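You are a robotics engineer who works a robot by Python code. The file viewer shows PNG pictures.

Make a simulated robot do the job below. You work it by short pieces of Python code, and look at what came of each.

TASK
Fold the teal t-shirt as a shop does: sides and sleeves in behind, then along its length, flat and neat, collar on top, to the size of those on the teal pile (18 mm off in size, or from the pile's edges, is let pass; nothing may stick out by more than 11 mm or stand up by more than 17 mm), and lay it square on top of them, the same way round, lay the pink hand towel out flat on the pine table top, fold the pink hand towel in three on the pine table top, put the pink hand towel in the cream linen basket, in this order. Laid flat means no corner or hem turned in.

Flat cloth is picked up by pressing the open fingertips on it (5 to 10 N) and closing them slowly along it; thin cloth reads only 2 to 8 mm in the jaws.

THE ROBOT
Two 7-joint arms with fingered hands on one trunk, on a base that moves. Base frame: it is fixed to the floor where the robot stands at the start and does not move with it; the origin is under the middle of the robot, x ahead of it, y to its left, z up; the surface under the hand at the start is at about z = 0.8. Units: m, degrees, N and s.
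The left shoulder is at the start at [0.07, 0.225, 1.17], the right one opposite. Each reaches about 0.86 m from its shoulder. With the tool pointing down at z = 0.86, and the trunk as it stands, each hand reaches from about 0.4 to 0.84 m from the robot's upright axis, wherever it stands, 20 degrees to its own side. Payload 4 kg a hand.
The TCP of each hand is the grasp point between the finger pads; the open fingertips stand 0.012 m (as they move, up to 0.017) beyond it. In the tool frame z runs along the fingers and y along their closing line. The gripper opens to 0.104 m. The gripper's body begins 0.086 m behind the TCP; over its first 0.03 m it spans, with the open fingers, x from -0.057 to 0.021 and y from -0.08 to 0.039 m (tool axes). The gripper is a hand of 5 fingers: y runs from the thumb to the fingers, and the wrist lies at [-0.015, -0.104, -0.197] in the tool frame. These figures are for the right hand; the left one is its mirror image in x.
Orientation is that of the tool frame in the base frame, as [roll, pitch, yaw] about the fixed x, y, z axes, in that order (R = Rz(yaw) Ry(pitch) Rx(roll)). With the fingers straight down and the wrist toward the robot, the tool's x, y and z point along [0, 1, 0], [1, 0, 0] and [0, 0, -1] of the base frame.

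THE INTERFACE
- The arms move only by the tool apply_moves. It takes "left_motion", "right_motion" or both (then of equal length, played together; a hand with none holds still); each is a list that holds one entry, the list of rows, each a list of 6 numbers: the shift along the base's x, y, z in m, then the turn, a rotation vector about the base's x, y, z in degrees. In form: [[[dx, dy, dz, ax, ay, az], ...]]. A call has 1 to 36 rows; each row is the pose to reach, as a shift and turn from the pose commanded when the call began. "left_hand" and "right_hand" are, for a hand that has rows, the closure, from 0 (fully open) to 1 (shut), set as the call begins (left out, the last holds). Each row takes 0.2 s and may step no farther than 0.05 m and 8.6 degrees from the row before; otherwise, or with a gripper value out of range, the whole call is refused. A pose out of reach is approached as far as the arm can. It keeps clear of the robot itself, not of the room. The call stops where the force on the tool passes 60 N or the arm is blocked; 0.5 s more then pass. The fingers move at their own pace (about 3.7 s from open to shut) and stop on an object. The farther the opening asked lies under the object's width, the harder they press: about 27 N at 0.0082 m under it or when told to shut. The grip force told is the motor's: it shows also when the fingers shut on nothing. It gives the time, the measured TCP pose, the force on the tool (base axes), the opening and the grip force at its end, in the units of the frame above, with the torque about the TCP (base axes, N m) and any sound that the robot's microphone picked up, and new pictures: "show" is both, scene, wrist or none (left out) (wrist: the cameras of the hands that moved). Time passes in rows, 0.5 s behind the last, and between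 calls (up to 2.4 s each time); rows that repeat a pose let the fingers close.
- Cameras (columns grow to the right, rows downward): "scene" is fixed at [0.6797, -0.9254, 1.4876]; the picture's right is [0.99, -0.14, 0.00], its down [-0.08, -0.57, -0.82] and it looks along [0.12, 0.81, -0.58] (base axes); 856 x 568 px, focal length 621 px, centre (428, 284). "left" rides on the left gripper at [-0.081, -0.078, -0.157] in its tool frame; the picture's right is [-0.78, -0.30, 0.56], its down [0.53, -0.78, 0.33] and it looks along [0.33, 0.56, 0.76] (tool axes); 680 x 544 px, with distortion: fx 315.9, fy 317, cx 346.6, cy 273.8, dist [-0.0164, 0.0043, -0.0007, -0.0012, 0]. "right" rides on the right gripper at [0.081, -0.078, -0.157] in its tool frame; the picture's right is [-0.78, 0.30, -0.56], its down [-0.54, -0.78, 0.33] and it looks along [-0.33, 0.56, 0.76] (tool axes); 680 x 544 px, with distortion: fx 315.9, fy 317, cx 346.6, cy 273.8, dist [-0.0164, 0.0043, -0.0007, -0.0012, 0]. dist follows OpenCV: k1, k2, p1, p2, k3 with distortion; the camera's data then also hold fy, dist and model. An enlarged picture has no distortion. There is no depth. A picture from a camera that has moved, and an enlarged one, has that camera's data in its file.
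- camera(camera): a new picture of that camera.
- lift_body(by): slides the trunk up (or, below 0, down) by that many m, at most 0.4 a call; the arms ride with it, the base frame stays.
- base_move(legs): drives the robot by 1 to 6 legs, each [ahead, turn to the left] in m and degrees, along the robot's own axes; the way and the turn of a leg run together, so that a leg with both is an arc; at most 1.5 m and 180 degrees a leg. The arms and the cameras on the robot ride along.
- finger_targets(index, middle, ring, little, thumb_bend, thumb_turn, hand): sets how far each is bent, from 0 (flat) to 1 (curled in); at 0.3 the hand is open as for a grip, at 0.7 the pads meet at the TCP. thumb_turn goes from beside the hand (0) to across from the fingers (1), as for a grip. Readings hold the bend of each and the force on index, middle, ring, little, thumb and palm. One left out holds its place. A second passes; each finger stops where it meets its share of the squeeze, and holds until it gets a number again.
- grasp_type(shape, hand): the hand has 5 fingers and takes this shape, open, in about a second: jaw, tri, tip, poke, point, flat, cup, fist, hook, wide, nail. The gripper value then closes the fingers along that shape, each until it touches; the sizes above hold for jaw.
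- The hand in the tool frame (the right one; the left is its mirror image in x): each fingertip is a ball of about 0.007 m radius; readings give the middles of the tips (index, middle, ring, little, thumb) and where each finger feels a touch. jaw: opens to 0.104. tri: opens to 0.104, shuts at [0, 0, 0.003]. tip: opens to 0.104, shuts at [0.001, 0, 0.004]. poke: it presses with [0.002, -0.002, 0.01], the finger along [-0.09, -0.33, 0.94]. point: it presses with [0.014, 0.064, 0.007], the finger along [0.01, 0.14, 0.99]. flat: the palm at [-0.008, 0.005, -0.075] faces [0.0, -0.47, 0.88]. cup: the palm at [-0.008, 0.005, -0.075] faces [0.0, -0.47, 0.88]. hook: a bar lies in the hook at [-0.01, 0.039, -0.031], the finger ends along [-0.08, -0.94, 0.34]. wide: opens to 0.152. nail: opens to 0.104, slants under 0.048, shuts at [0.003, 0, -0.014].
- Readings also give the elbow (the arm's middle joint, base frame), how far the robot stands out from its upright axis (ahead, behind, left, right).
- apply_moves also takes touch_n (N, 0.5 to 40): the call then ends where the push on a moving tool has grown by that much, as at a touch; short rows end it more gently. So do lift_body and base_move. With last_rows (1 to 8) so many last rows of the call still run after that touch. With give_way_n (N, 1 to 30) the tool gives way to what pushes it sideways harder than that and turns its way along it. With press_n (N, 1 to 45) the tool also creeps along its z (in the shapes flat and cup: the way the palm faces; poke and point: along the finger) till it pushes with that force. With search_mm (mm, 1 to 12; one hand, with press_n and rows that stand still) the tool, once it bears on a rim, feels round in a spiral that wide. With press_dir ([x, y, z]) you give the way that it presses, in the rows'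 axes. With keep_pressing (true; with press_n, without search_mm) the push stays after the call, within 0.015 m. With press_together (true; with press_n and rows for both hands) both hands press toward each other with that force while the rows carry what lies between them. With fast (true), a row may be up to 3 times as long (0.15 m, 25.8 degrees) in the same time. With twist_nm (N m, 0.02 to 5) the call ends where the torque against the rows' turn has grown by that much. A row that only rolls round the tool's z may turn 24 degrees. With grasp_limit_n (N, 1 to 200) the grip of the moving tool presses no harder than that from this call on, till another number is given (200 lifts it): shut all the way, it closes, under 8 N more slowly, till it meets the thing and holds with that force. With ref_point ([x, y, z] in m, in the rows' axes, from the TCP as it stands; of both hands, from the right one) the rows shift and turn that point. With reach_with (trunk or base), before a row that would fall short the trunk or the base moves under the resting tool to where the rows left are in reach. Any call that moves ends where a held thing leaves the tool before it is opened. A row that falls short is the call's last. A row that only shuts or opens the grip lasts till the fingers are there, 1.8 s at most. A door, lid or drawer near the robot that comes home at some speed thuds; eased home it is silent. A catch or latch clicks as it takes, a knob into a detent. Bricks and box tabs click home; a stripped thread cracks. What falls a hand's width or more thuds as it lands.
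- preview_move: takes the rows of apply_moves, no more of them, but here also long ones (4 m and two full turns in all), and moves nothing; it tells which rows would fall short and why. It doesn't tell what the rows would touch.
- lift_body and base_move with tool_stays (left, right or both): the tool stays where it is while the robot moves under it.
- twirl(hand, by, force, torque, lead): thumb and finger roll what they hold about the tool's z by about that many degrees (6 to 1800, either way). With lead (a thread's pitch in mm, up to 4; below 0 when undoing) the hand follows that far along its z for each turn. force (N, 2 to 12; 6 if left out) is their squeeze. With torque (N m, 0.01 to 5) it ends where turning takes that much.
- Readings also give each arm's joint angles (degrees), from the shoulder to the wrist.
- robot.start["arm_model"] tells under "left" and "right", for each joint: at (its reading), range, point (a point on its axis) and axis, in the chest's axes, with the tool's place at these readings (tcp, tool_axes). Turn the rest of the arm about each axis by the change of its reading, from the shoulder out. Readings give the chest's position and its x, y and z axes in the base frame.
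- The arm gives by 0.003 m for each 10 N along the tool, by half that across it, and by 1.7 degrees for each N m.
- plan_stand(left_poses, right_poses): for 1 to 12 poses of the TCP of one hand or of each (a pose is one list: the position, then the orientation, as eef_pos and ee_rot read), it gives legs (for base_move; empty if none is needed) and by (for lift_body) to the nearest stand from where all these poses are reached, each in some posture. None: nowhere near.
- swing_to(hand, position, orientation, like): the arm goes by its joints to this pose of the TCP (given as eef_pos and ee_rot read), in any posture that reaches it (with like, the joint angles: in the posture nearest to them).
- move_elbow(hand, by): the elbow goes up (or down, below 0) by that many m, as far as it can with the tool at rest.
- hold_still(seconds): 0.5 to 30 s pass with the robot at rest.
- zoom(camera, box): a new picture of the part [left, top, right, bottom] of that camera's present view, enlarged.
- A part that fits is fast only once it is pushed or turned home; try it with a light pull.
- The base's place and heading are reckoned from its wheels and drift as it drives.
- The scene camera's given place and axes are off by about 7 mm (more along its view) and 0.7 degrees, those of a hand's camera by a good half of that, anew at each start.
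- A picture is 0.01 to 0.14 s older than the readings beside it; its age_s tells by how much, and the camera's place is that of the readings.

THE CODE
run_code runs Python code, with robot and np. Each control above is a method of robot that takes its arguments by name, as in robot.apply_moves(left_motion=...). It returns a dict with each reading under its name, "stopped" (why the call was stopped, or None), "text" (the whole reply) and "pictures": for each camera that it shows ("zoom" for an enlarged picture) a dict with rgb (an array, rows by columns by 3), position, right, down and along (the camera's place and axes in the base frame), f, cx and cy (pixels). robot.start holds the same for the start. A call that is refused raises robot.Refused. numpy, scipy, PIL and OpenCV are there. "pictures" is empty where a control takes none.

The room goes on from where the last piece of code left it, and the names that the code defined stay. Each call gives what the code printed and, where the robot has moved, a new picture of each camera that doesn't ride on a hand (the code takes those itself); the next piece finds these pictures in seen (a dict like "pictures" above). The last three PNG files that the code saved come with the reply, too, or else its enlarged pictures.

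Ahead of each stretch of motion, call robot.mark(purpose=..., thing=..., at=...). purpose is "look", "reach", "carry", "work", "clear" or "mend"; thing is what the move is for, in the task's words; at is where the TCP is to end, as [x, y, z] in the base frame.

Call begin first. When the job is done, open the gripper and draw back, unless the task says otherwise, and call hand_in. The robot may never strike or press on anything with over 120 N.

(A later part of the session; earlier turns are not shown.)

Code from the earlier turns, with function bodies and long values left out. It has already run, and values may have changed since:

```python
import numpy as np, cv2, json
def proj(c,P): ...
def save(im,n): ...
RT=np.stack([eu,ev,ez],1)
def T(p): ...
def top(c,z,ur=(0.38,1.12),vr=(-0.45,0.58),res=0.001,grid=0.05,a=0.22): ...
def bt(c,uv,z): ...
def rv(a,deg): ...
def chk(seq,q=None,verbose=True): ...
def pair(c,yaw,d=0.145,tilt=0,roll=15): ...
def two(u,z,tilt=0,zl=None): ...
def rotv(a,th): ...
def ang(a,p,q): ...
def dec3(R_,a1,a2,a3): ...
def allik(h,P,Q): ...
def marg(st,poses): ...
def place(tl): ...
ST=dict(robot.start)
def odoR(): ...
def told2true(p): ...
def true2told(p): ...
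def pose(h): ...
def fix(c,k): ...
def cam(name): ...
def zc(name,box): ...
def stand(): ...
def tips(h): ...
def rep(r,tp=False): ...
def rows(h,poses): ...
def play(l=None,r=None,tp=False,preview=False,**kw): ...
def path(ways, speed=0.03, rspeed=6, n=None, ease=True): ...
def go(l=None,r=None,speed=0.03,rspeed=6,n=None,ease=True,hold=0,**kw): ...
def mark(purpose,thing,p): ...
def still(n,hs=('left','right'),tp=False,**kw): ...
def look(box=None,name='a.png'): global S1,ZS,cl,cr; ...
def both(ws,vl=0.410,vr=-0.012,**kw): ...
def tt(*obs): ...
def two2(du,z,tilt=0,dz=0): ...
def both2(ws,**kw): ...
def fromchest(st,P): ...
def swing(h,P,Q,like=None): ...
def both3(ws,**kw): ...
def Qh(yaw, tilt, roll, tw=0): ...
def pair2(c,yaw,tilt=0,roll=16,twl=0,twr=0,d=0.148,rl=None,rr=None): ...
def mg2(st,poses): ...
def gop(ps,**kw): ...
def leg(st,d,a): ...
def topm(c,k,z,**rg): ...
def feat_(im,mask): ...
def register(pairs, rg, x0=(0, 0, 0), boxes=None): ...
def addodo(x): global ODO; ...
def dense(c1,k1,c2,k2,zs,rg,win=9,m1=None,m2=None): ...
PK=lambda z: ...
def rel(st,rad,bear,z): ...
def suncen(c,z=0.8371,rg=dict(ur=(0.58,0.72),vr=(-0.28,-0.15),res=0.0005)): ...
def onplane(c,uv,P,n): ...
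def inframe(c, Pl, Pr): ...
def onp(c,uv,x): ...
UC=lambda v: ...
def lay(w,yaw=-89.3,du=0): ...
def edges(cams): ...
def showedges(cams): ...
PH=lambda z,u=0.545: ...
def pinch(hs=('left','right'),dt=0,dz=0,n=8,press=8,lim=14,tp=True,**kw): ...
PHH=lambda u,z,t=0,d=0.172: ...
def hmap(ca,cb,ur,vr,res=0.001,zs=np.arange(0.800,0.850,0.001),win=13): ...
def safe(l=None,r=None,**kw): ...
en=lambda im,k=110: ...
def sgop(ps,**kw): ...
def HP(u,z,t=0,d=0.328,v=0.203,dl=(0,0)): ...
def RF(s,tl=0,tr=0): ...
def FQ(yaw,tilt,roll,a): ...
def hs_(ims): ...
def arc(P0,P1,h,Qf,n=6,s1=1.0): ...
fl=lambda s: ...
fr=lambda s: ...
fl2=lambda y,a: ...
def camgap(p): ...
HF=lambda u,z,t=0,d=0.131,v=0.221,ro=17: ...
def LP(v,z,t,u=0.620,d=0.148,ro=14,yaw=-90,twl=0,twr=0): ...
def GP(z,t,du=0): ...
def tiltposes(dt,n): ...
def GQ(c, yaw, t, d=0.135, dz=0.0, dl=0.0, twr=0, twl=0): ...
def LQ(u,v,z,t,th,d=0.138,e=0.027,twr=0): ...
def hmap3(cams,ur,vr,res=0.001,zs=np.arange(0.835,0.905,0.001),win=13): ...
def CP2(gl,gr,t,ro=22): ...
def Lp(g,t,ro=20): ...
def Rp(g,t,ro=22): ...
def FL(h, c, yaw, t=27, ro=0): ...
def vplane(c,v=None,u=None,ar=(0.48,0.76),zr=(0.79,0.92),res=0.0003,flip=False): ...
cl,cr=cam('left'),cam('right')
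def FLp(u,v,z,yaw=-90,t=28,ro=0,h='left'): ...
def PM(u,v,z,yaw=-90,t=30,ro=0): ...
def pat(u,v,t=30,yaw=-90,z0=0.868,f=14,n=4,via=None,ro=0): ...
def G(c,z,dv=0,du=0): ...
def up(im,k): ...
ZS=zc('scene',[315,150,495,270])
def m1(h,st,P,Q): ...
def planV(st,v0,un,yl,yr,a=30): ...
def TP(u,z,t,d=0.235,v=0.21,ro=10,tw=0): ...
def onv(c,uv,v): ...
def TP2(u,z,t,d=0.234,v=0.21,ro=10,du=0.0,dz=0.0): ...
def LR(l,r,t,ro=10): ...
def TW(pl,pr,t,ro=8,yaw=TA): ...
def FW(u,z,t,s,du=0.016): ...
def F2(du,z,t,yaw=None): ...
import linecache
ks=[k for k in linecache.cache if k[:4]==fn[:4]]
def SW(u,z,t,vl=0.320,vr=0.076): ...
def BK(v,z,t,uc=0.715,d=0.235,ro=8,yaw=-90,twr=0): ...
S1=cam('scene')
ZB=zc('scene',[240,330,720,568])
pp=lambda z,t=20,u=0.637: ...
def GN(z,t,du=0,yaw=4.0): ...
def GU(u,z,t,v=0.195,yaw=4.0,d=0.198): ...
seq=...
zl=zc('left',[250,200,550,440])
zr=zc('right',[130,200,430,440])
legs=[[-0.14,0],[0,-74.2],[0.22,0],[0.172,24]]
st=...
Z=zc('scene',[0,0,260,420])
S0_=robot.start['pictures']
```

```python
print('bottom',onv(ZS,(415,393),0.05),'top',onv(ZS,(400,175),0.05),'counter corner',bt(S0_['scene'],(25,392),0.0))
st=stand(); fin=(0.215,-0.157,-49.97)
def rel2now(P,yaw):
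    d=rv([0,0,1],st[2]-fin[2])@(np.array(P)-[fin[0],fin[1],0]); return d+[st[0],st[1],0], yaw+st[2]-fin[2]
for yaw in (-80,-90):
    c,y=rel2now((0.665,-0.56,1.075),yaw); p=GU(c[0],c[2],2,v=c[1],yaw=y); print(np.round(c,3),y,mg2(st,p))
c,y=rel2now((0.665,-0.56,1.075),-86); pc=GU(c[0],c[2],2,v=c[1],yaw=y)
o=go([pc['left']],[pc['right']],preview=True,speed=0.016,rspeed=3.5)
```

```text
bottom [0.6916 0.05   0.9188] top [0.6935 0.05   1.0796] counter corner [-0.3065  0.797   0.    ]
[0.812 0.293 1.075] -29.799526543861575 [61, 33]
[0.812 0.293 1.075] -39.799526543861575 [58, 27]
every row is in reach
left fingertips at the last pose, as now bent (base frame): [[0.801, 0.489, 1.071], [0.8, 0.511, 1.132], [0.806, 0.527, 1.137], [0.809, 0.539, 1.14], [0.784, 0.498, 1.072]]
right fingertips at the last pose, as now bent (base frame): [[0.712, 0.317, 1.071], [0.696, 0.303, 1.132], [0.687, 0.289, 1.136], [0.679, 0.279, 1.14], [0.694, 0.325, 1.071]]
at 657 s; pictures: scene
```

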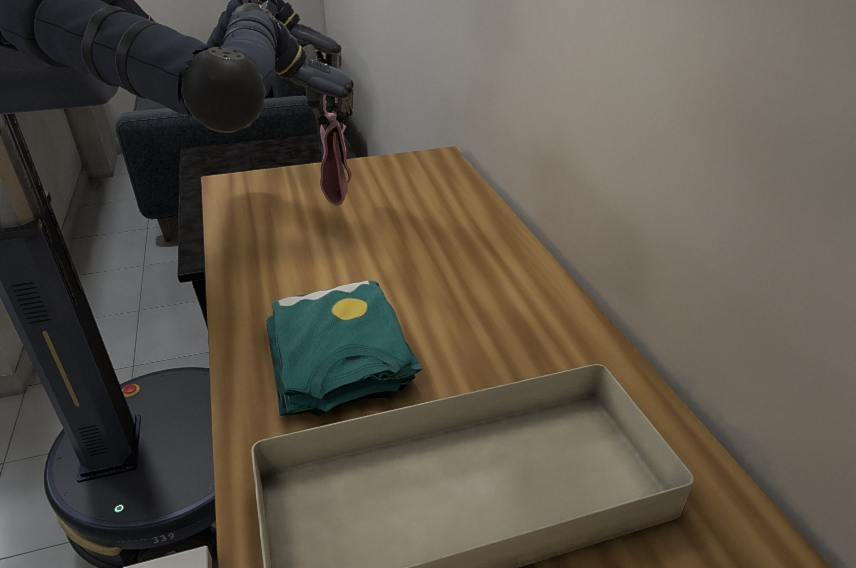

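```python
mark('carry','pink hand towel, folded',(0.58,-0.51,0.855))
rep(robot.base_move(legs=[[-0.14,0],[0,-74.2]]),True)
look()
save(np.hstack([en(cl['rgb']),en(cr['rgb'])]),'a.png')
```

```text
t 661.8 stopped None stand [  0.071   0.204 -72.57    1.312]
  l [ 0.3063 -0.2579  1.0613] y [ 0.19 -0.98  0.08] z [-0.12 -0.11 -0.99] F [-0.9, -2.2, 1.4] w 0.0014 g 8.6 ff [0.0, 0.0, 0.0, 0.0, 0.1, 0.0] q [ 26  12 -26 122  14 -98  30]
    tips [[0.3052, -0.264, 1.0573], [0.322, -0.247, 1.1179], [0.3376, -0.2429, 1.1228], [0.3499, -0.2376, 1.1258], [0.3024, -0.2449, 1.0569]]
  r [ 0.1113 -0.2965  1.0614] y [ 0.2  -0.98  0.09] z [ 0.15 -0.06 -0.99] F [0.3, 0.4, -1.6] w 0.0006 g 7.6 ff [0.0, 0.0, 0.0, 0.0, 0.0, 0.1] q [ 73  46 -86 128  34 -83  93]
    tips [[0.1145, -0.2987, 1.0584], [0.0937, -0.2928, 1.1175], [0.0766, -0.2938, 1.1232], [0.0635, -0.2946, 1.1264], [0.1065, -0.2815, 1.0566]]
at 662 s; pictures: scene, a.png
```

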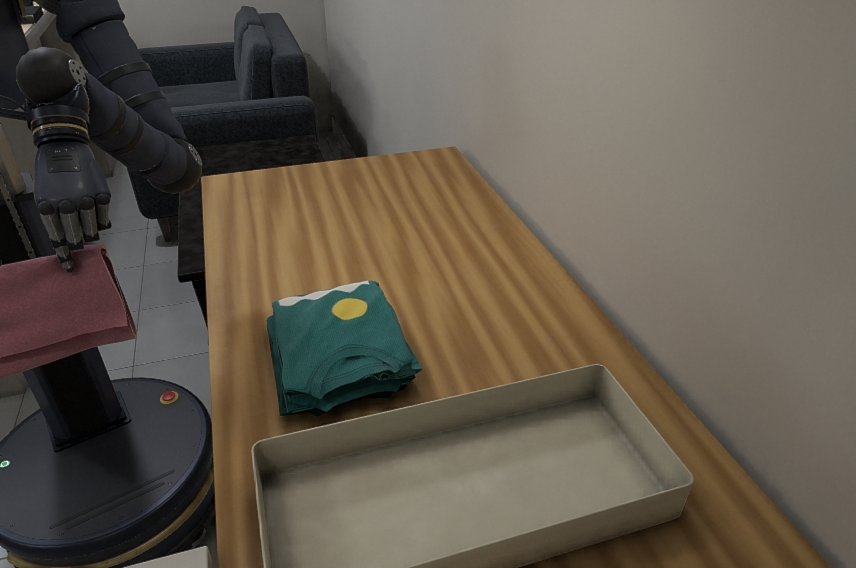

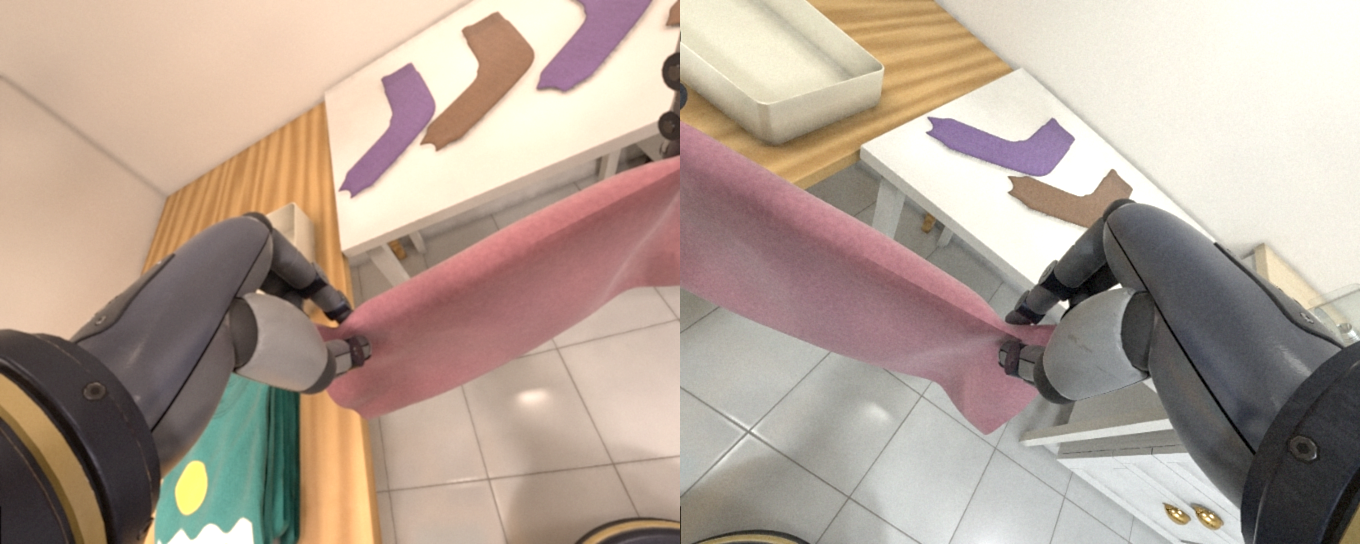

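```python
print(bt(cr,(350,440),0.0),bt(cr,(480,543),0.0))
st=stand(); legs=[[0.22,-2],[0.172,24.5]]
for l_ in legs: st=leg(st,*l_); print(np.round(st,3))
rep(robot.base_move(legs=legs),True)
look([100,200,620,568])
save(np.hstack([en(cl['rgb']),en(cr['rgb'])]),'a.png')
```

```text
[-0.3904 -0.5985  0.    ] [-1.0973 -0.5686  0.    ]
[  0.133  -0.007 -74.57    1.312]
[  0.213  -0.159 -50.07    1.312]
t 666.3 stopped None stand [  0.211  -0.153 -50.07    1.312]
  l [ 0.6044 -0.4921  1.0615] y [ 0.55 -0.83  0.09] z [-0.07 -0.15 -0.99] F [1.6, -2.7, 2.0] w 0.0011 g 8.0 ff [0.1, 0.1, 0.1, 0.1, 0.0, 0.0] q [ 26  12 -26 122  14 -98  30]
    tips [[0.6057, -0.4981, 1.0575], [0.6148, -0.4759, 1.1181], [0.6276, -0.4663, 1.123], [0.637, -0.4567, 1.126], [0.5971, -0.4817, 1.0568]]
  r [ 0.439  -0.6014  1.0613] y [ 0.55 -0.83  0.09] z [ 0.17  0.   -0.99] F [0.6, 0.2, -2.0] w 0.0006 g 8.2 ff [0.0, 0.1, 0.0, 0.0, 0.0, 0.0] q [ 73  46 -86 128  34 -83  93]
    tips [[0.4428, -0.6023, 1.0583], [0.4212, -0.6046, 1.1174], [0.4058, -0.612, 1.1231], [0.3939, -0.6178, 1.1263], [0.4297, -0.589, 1.0567]]
at 667 s; pictures: scene, b.png, a.png
```

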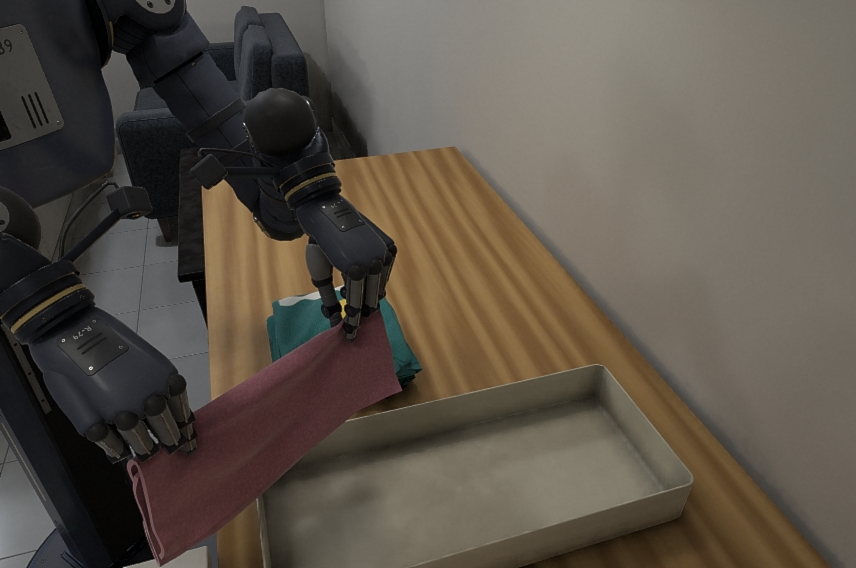

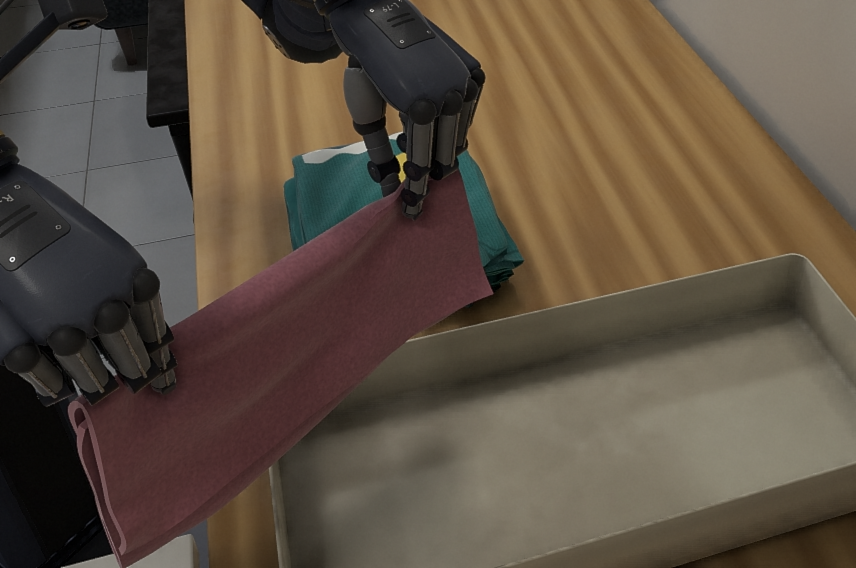

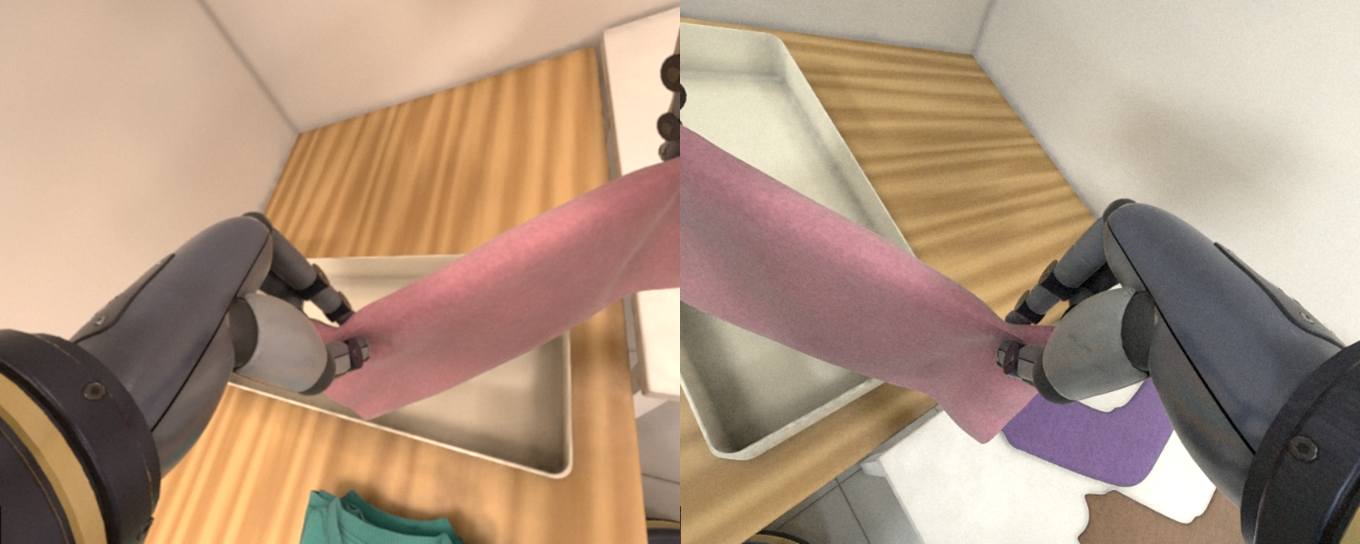

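```python
rg=dict(ur=(0.44,1.02),vr=(-0.72,-0.40),res=0.0007,grid=0.05)
save(np.hstack([en(top(c,0.871,**rg)) for c in (cl,cr)]+[top(ZB,0.871,**rg)]),'a.png')
print('L near wall',[bt(cl,p,0.871) for p in[(232,384),(400,433),(540,472)]])
print('L far wall',[bt(cl,p,0.871) for p in[(310,259),(455,255)]],'L end',[bt(cl,p,0.871) for p in[(569,340),(571,455)]])
print('R far wall',[bt(cr,p,0.871) for p in[(105,45),(170,150),(232,255)]],'R end',[bt(cr,p,0.871) for p in[(70,459),(198,385)]],'R near',[bt(cr,p,0.871) for p in[(2,385),(28,445)]],'R farend',[bt(cr,p,0.871) for p in[(5,24),(85,32)]])
for h in('left','right'): print(h,np.round(proj(ZS,(tips(h)[0]@RT.T)[None]),1),np.round(told2true(ST[h+'_elbow']),3))
```

```text
L near wall [array([ 0.9083, -0.4435,  0.871 ]), array([ 0.6341, -0.4427,  0.871 ]), array([ 0.5067, -0.4431,  0.871 ])]
L far wall [array([ 0.8389, -0.6612,  0.871 ]), array([ 0.6021, -0.6602,  0.871 ])] L end [array([ 0.4841, -0.5614,  0.871 ]), array([ 0.4846, -0.462 ,  0.871 ])]
R far wall [array([ 0.9639, -0.6624,  0.871 ]), array([ 0.7638, -0.6615,  0.871 ]), array([ 0.5927, -0.6573,  0.871 ])] R end [array([ 0.4758, -0.4557,  0.871 ]), array([ 0.4755, -0.5561,  0.871 ])] R near [array([ 0.5519, -0.4395,  0.871 ]), array([ 0.5007, -0.4389,  0.871 ])] R farend [array([ 0.9845, -0.5643,  0.871 ]), array([ 0.9877, -0.6471,  0.871 ])]
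left [[414.3 199.9]] [ 0.579 -0.145  1.029]
right [[171.9 362.4]] [ 0.063 -0.672  1.243]
at 667 s; pictures: a.png
```

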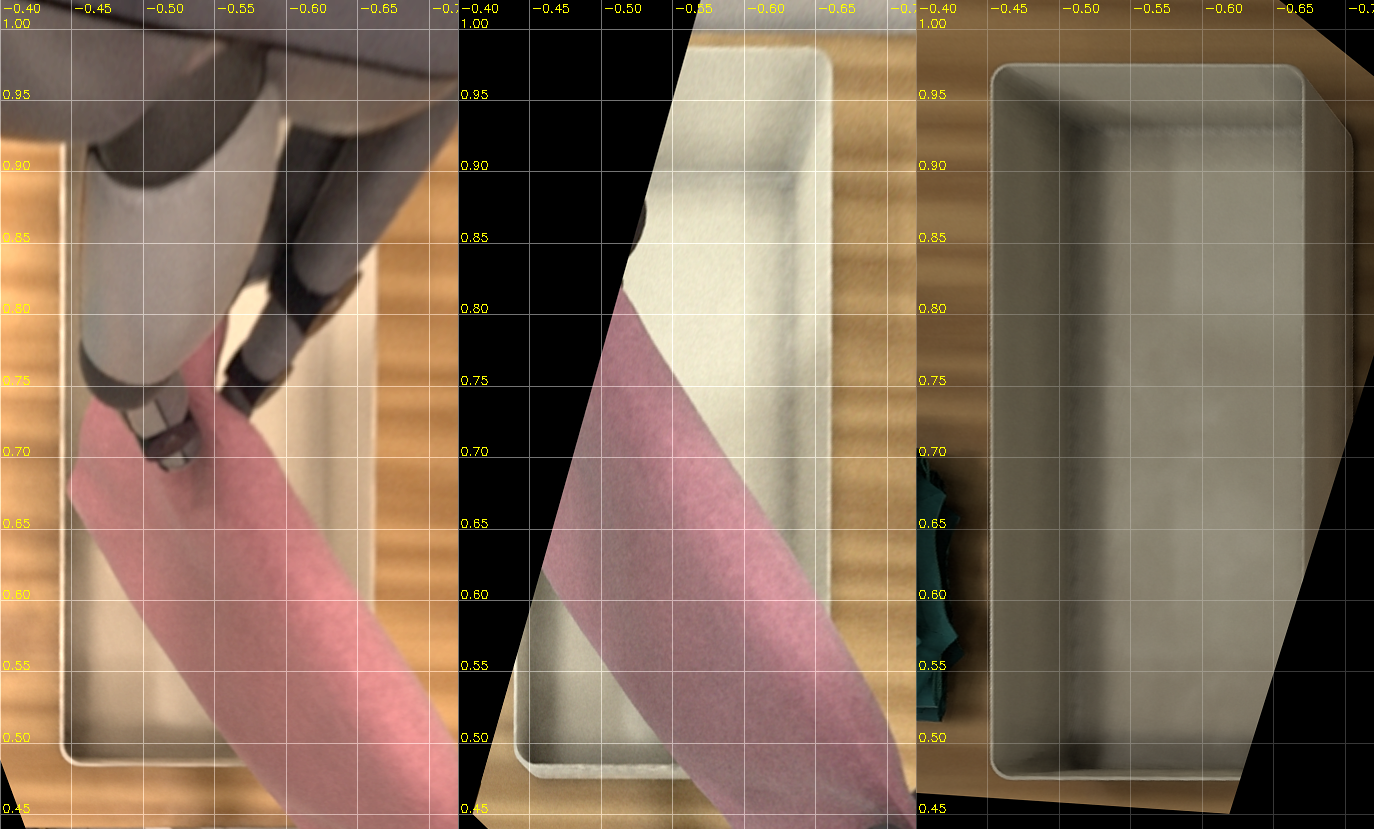

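```python
addodo(np.array([-0.007,-0.010,0]))
st=stand(); print(st)
UCB=0.672
def BU(v,z,t,yaw=-90,u=None): return GU(UCB if u is None else u,z,t,v=v,yaw=yaw)
w1=[BU(-0.578,1.06,5,-68,0.58),BU(-0.602,1.05,6,-82,0.645),BU(-0.618,1.03,7,-90),BU(-0.622,0.99,8)]
w2=[BU(-0.634,0.962,9),BU(-0.636,0.946,9),BU(-0.603,0.928,9),BU(-0.567,0.903,8),BU(-0.542,0.879,7),BU(-0.526,0.856,5),BU(-0.519,0.838,3)]
print([mg2(st,p) for p in w1+w2])
o=go([p['left'] for p in w1+w2],[p['right'] for p in w1+w2],preview=True,speed=0.02,rspeed=4)
```

```text
ODO [-0.00236309  0.00395261  0.21047346]
(0.20412632980148082, -0.163089802235796, -50.06952654386158, 1.3121)
[[40, 27], [62, 31], [42, 28], [37, 27], [30, 28], [26, 28], [35, 25], [41, 23], [43, 21], [42, 21], [39, 22]]
every row is in reach
left fingertips at the last pose, as now bent (base frame): [[0.847, -0.398, 0.834], [0.864, -0.384, 0.895], [0.88, -0.379, 0.9], [0.892, -0.375, 0.903], [0.845, -0.379, 0.835]]
right fingertips at the last pose, as now bent (base frame): [[0.655, -0.426, 0.834], [0.635, -0.421, 0.895], [0.618, -0.422, 0.9], [0.605, -0.422, 0.903], [0.649, -0.408, 0.834]]
at 668 s; pictures: scene
```

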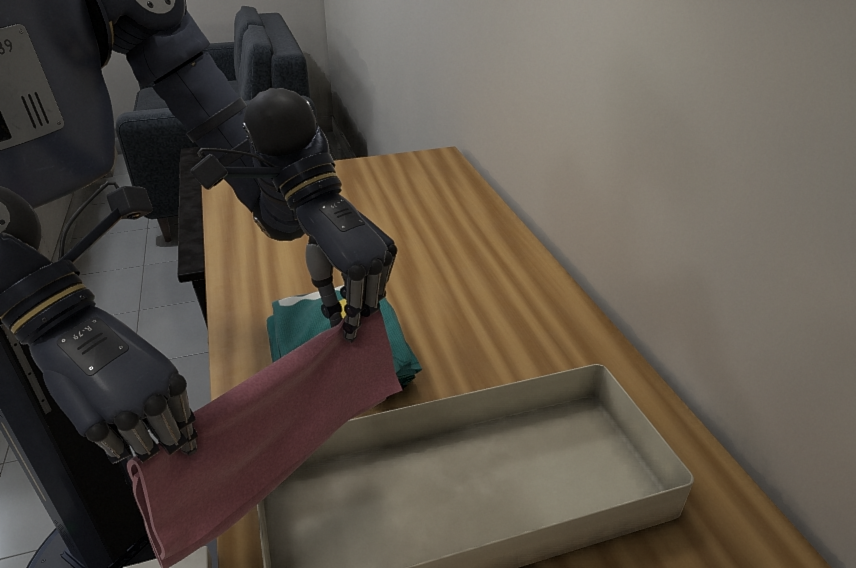

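```python
mark('carry','pink hand towel, into the cream linen basket',w2[-1]['right'][0])
sgop(w1+w2[:1],speed=0.017,rspeed=3.5,tp=True)
print([np.round(told2true(ST[h+'_elbow']),3) for h in('left','right')])
look([170,260,620,568])
save(np.hstack([en(cl['rgb']),en(cr['rgb'])]),'a.png'); save(en(ZS['rgb']),'b.png')
```

```text
t 672.7 stopped None stand [  0.204  -0.163 -50.07    1.311]
  l [ 0.7714 -0.6343  0.9617] y [-0.   -0.99  0.16] z [-0.14 -0.16 -0.98] F [1.1, 0.4, 2.7] w 0.0 g 8.2 ff [0.0, 0.1, 0.1, 0.0, 0.1, 0.0] q [ 52  10 -18  45  54 -62 -40]
    tips [[0.7692, -0.6404, 0.9582], [0.7889, -0.6224, 1.0176], [0.805, -0.6211, 1.0224], [0.8181, -0.618, 1.0252], [0.7704, -0.6223, 0.9573]]
  r [ 0.5739 -0.6343  0.9615] y [-0.   -0.99  0.15] z [ 0.14 -0.15 -0.98] F [0.1, 0.2, -0.8] w 0.0 g 8.1 ff [0.0, 0.0, 0.0, 0.1, 0.0, 0.0] q [ 67   9 -91  82  24 -96 117]
    tips [[0.5765, -0.6373, 0.9587], [0.5575, -0.6234, 1.0171], [0.5407, -0.6206, 1.0227], [0.5276, -0.6186, 1.0258], [0.5709, -0.62, 0.9559]]
  > left joints allow a turn about the tool's z of: [20.0, -110.0]
  > right joints allow a turn about the tool's z of: [90.0, -100.0]
[array([ 0.632, -0.248,  1.127]), array([ 0.246, -0.612,  1.183])]
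at 673 s; pictures: scene, a.png, b.png
```

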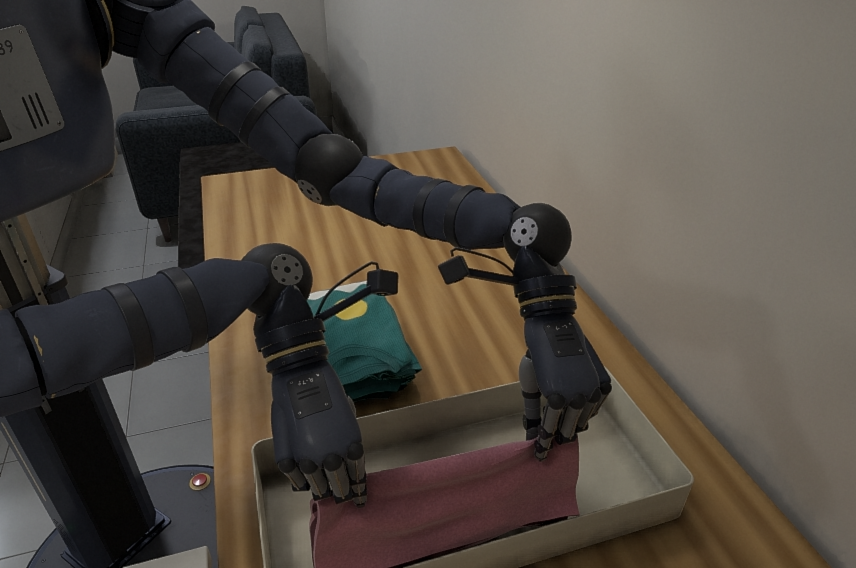

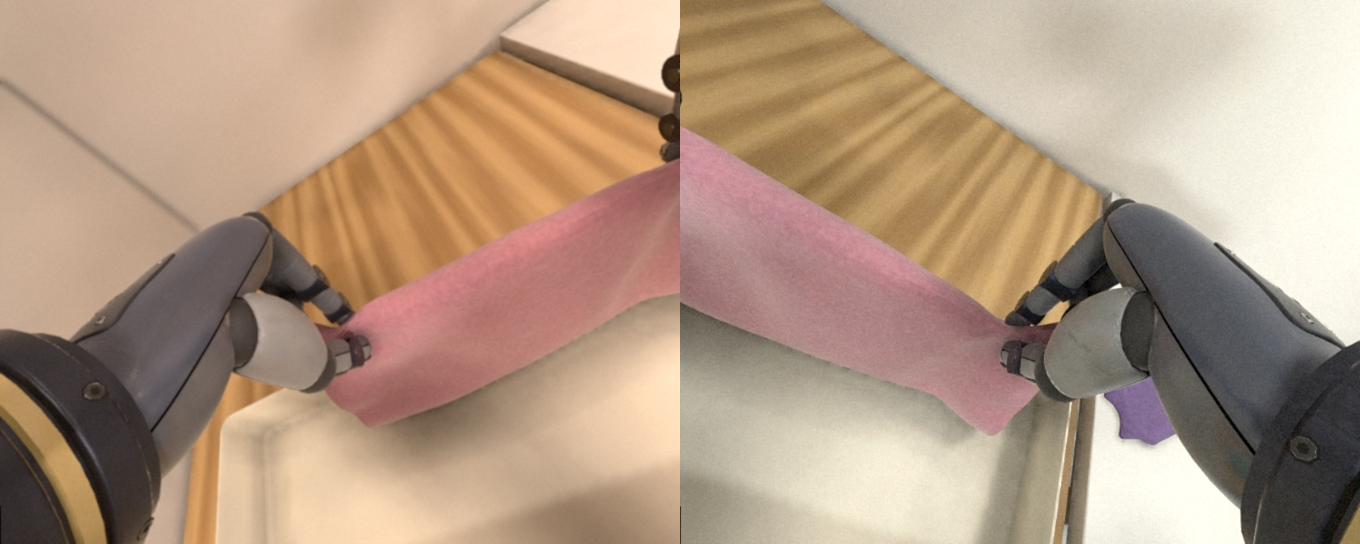

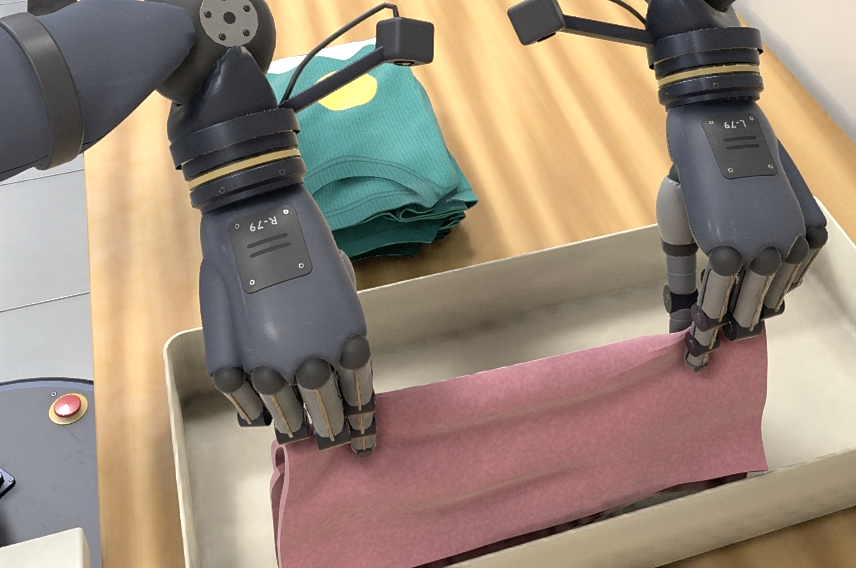

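```python
sgop(w2[1:],speed=0.014,rspeed=3.5,tp=True)
print([np.round(told2true(ST[h+'_elbow']),3) for h in('left','right')])
look([210,330,620,568])
save(np.hstack([en(cl['rgb']),en(cr['rgb'])]),'a.png'); save(en(ZS['rgb']),'b.png')
```

```text
t 677.4 stopped None stand [  0.204  -0.163 -50.07    1.313]
  l [ 0.7711 -0.5193  0.8376] y [-0.   -1.    0.06] z [-0.14 -0.05 -0.99] F [-0.9, -2.0, 2.3] w 0.0 g 8.0 ff [0.0, 0.0, 0.0, 0.0, 0.1, 0.0] q [ 35  17 -16  54  56 -60 -45]
    tips [[0.7675, -0.5248, 0.8334], [0.7888, -0.5132, 0.8943], [0.8048, -0.5124, 0.8992], [0.818, -0.5096, 0.9023], [0.768, -0.5063, 0.8329]]
  r [ 0.5726 -0.5184  0.8385] y [ 0.   -1.    0.05] z [ 0.14 -0.05 -0.99] F [1.1, 0.2, -0.3] w 0.0 g 8.4 ff [0.0, 0.1, 0.0, 0.0, 0.0, 0.1] q [ 53  -2 -96  73  18 -92 127]
    tips [[0.5753, -0.5211, 0.8354], [0.5562, -0.5132, 0.8949], [0.5393, -0.5109, 0.9007], [0.5262, -0.5093, 0.9039], [0.5707, -0.5037, 0.8334]]
  > left joints allow a turn about the tool's z of: [30.0, -130.0]
  > right joints allow a turn about the tool's z of: [40.0, -210.0]
[array([ 0.619, -0.164,  1.064]), array([ 0.266, -0.542,  1.114])]
at 677 s; pictures: scene, a.png, b.png
```

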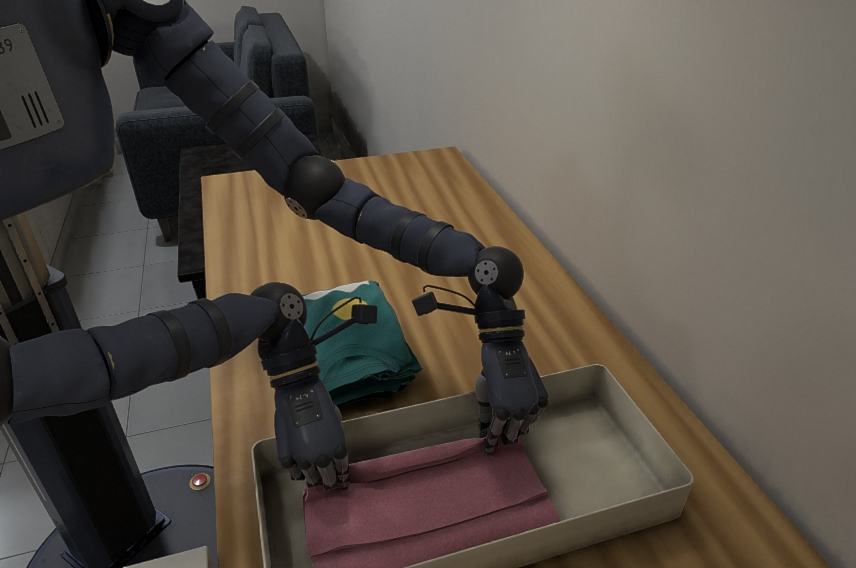

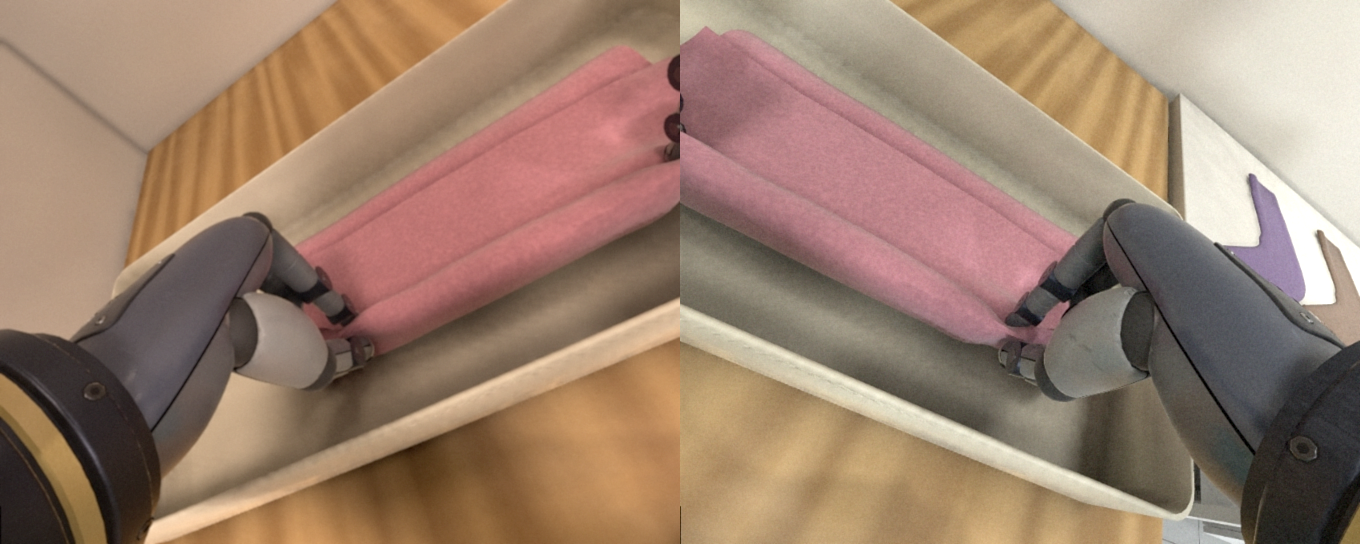

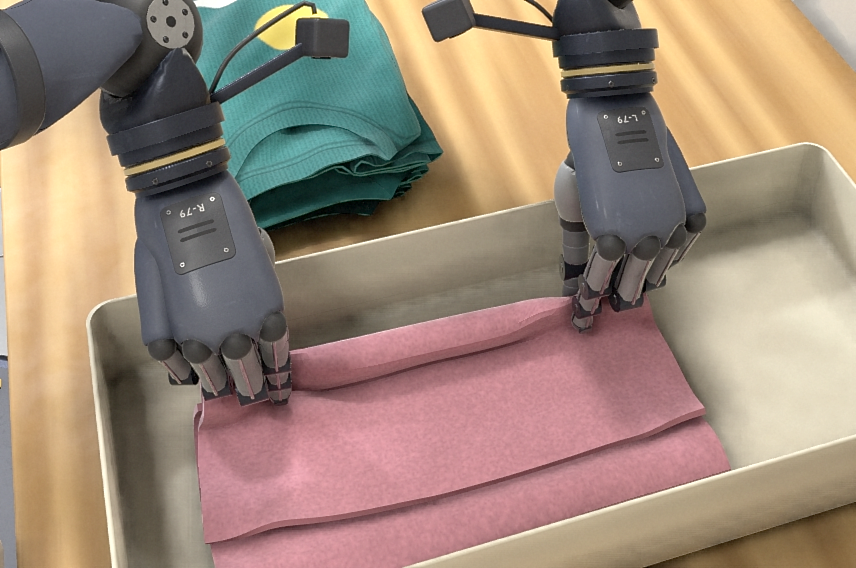

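```python
print([mg2(stand(),BU(v,z,t)) for v,z,t in[(-0.517,0.836,-6),(-0.505,0.84,-14),(-0.495,0.86,-14),(-0.50,0.93,-5)]])
mark('clear','pink hand towel',BU(-0.50,0.96,0)['right'][0])
sgop([BU(-0.517,0.837,-5)],n=6,ease=False,left_hand=0.74,right_hand=0.74,tp=True)
look([210,330,620,568])
save(np.hstack([en(cl['rgb']),en(cr['rgb'])]),'a.png'); save(en(ZS['rgb']),'b.png')
```

```text
[[34, 24], [32, 26], [39, 26], [54, 23]]
t 679.1 stopped None stand [  0.204  -0.163 -50.07    1.313]
  l [ 0.7711 -0.5164  0.8374] y [ 0.   -1.   -0.09] z [-0.14  0.09 -0.99] F [1.7, -0.3, 2.5] w 0.028 g 0.1 ff [0.0, 0.0, 0.0, 0.0, 0.0, 0.1] q [ 40  16 -20  50  51 -65 -39]
    tips [[0.7705, -0.5377, 0.8316], [0.7858, -0.5177, 0.8835], [0.8042, -0.514, 0.8889], [0.8165, -0.5131, 0.8936], [0.7707, -0.4955, 0.8368]]
  r [ 0.5731 -0.5171  0.8369] y [-0.   -1.   -0.09] z [ 0.15  0.09 -0.99] F [-0.8, 0.6, -0.6] w 0.0218 g 3.1 ff [0.0, 0.1, 0.0, 0.0, 0.0, 0.0] q [ 53   1 -92  74  23 -88 124]
    tips [[0.5741, -0.5319, 0.8337], [0.5581, -0.5175, 0.8888], [0.5395, -0.5138, 0.8937], [0.5277, -0.5157, 0.8971], [0.5738, -0.5077, 0.8363]]
  > left joints allow a turn about the tool's z of: [20.0, -120.0]
  > right joints allow a turn about the tool's z of: [50.0, -190.0]
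at 679 s; pictures: scene, a.png, b.png
```

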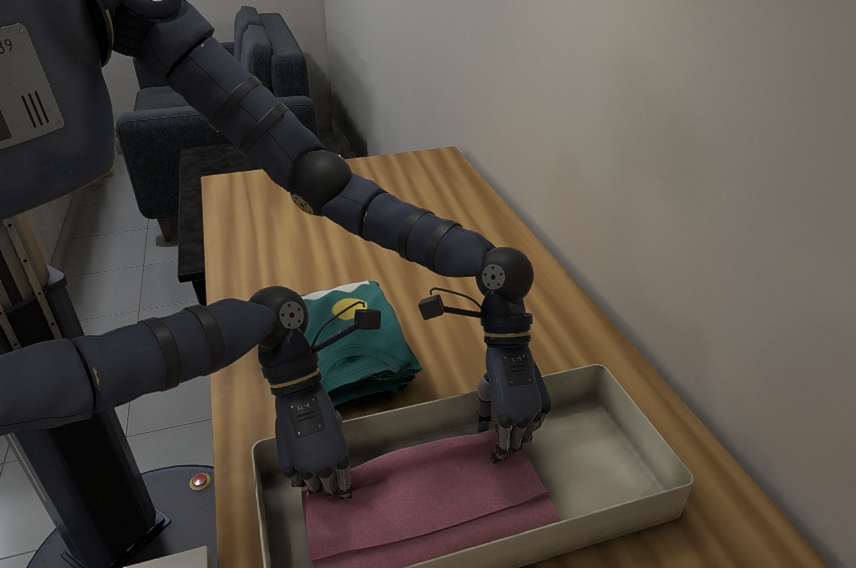

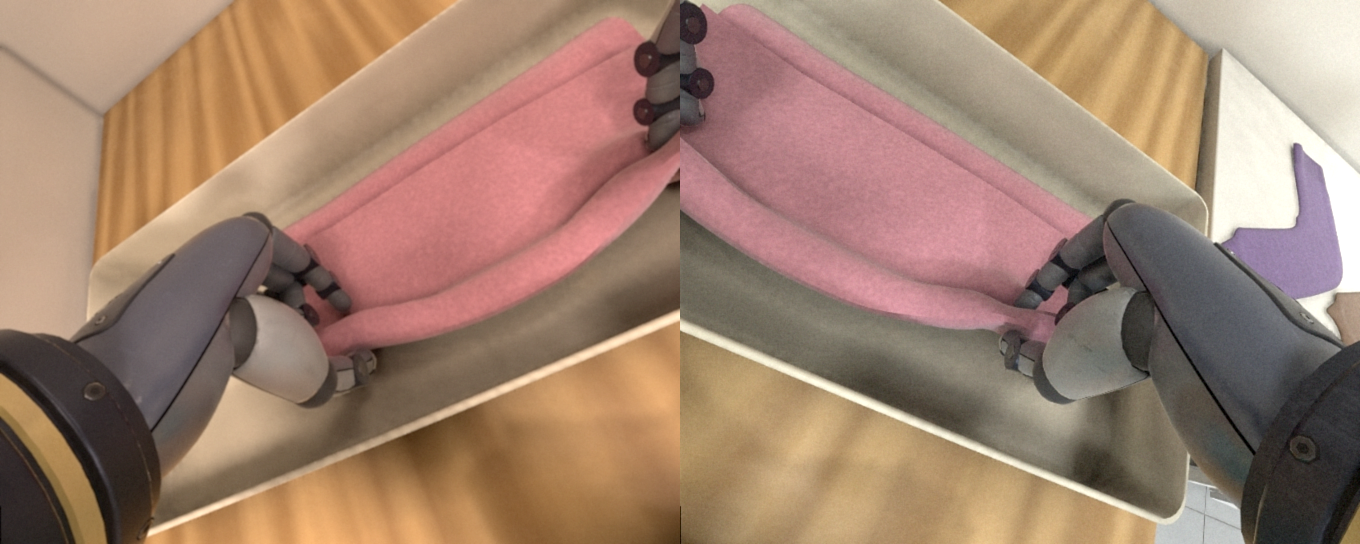

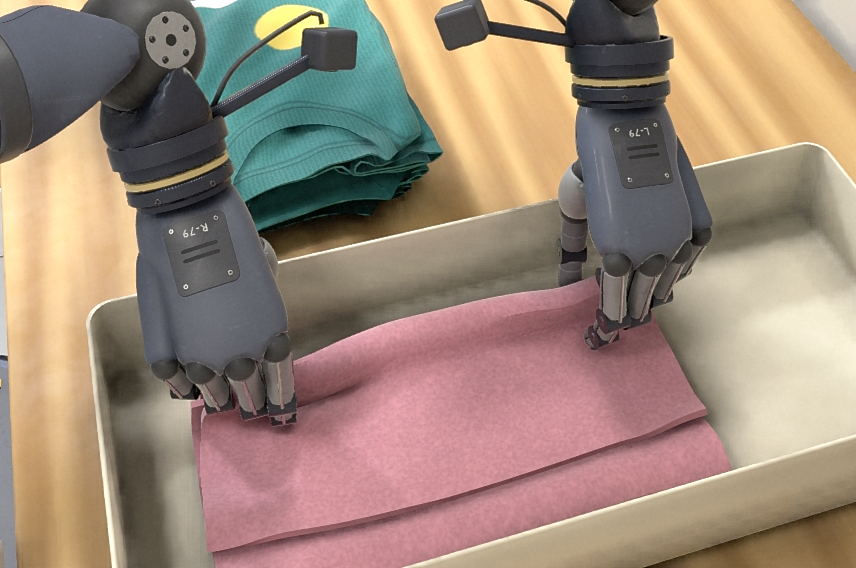

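```python
w3=[BU(-0.513,0.839,-13),BU(-0.507,0.844,-21),BU(-0.503,0.858,-24),BU(-0.499,0.885,-22),BU(-0.495,0.925,-15)]
print([mg2(stand(),p) for p in w3])
sgop(w3,speed=0.009,rspeed=2.2,left_hand=0.68,right_hand=0.68,tp=True)
look([210,330,620,568])
save(np.hstack([en(cl['rgb']),en(cr['rgb'])]),'a.png'); save(en(ZS['rgb']),'b.png')
```

```text
[[30, 26], [23, 28], [24, 29], [34, 30], [48, 27]]
t 683.6 stopped None stand [  0.204  -0.163 -50.07    1.312]
  l [ 0.7713 -0.4948  0.9246] y [-0.   -0.97 -0.26] z [-0.14  0.26 -0.96] F [0.9, -1.7, 0.9] w 0.033 g 0.0 ff [0.0, 0.0, 0.1, 0.0, 0.0, 0.0] q [ 44  20 -22  62  47 -84 -26]
    tips [[0.7707, -0.5173, 0.9144], [0.7859, -0.5038, 0.9698], [0.8043, -0.5012, 0.9758], [0.8167, -0.5013, 0.9805], [0.7708, -0.4708, 0.9278]]
  r [ 0.5733 -0.4953  0.925 ] y [ 0.   -0.97 -0.26] z [ 0.13  0.26 -0.96] F [-0.2, -0.7, -0.9] w 0.033 g 0.0 ff [0.0, 0.0, 0.0, 0.0, 0.0, 0.0] q [ 59   5 -84  86  36 -96 121]
    tips [[0.5727, -0.5166, 0.9151], [0.5577, -0.5044, 0.9699], [0.5414, -0.5019, 0.9765], [0.5293, -0.5017, 0.9819], [0.5737, -0.4711, 0.9286]]
  > left joints allow a turn about the tool's z of: [40.0, -130.0]
  > right joints allow a turn about the tool's z of: [80.0, -220.0]
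at 684 s; pictures: scene, a.png, b.png
```

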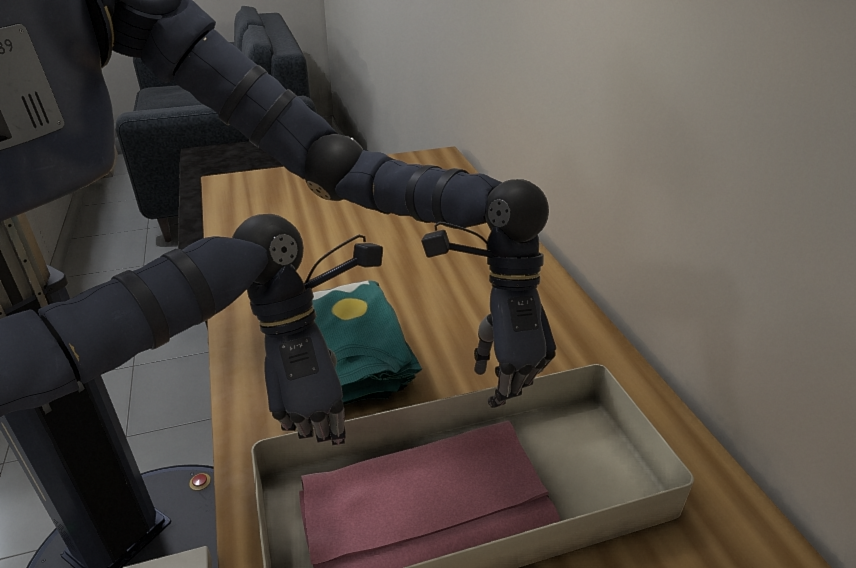

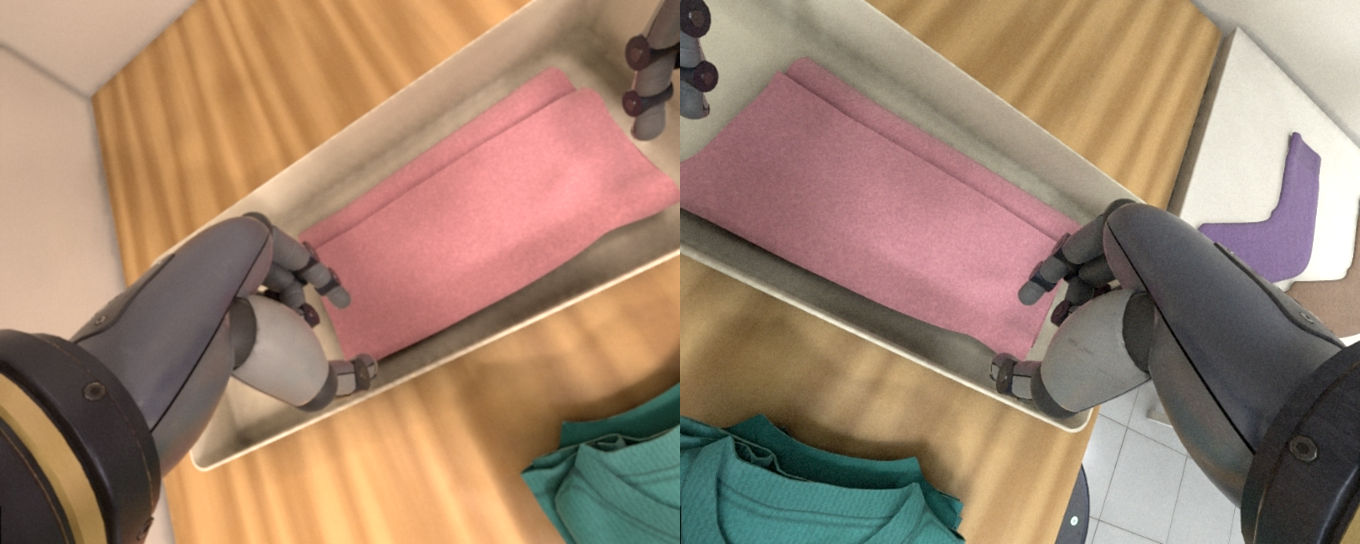

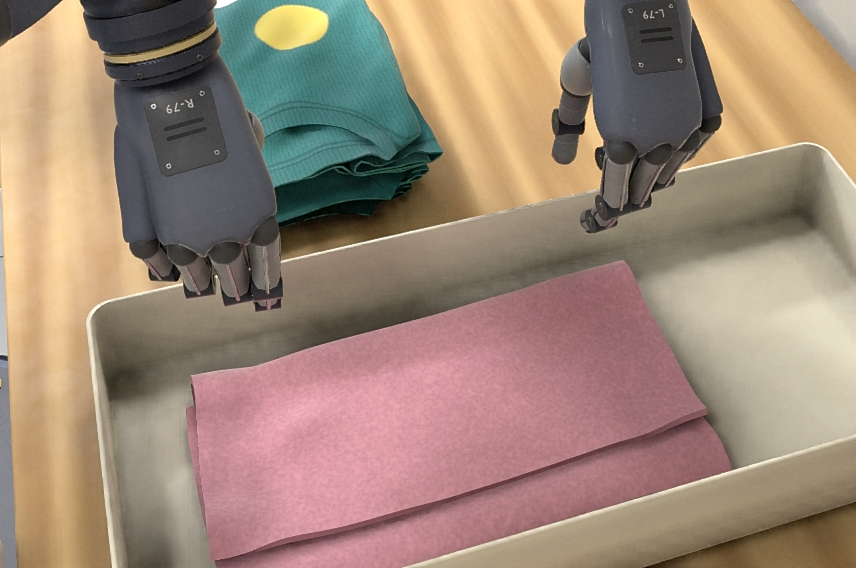

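```python
rg=dict(ur=(0.47,0.90),vr=(-0.69,-0.44),res=0.0006,grid=0.02)
save(np.hstack([en(top(c,0.818,**rg)) for c in (cl,cr,ZS)]),'a.png')
for nm,pl,pr in (('far-left crest',(None),None),): pass
tt((cl,(558,69)),(S1,(313,568)))  if False else None
print('R near corner'); tt((cl,(679,190)),(ZS,(192,376)))
print('R hem corner'); tt((cl,(591,88)),(ZS,(216,558)))
print('L hem corner'); tt((cr,(101,72)),(ZS,(707,411)))
print('L near corner'); tt((cl,(352,362)),(ZS,(626,261)))
print('far crest R',bt(cl,(556,68),0.812),'far crest L',bt(cr,(122,57),0.812))
zl=zc('left',[470,40,680,240]); zr=zc('right',[0,30,240,230]); save(np.hstack([en(zl['rgb']),en(zr['rgb'])]),'b.png')
```

```text
R near corner
[ 0.5305 -0.4911  0.8303] [[2.7, -0.3], [2.0, 1.2]]
R hem corner
[ 0.5223 -0.6037  0.8208] [[-3.9, 1.2], [-4.6, -1.9]]
L hem corner
[ 0.8175 -0.6057  0.8288] [[-0.6, -0.4], [-0.5, 0.5]]
L near corner
[ 0.815  -0.4872  0.8345] [[-2.6, 0.9], [-3.4, 1.4]]
far crest R [ 0.5224 -0.6433  0.812 ] far crest L [ 0.8253 -0.6378  0.812 ]
at 684 s; pictures: a.png, b.png
```

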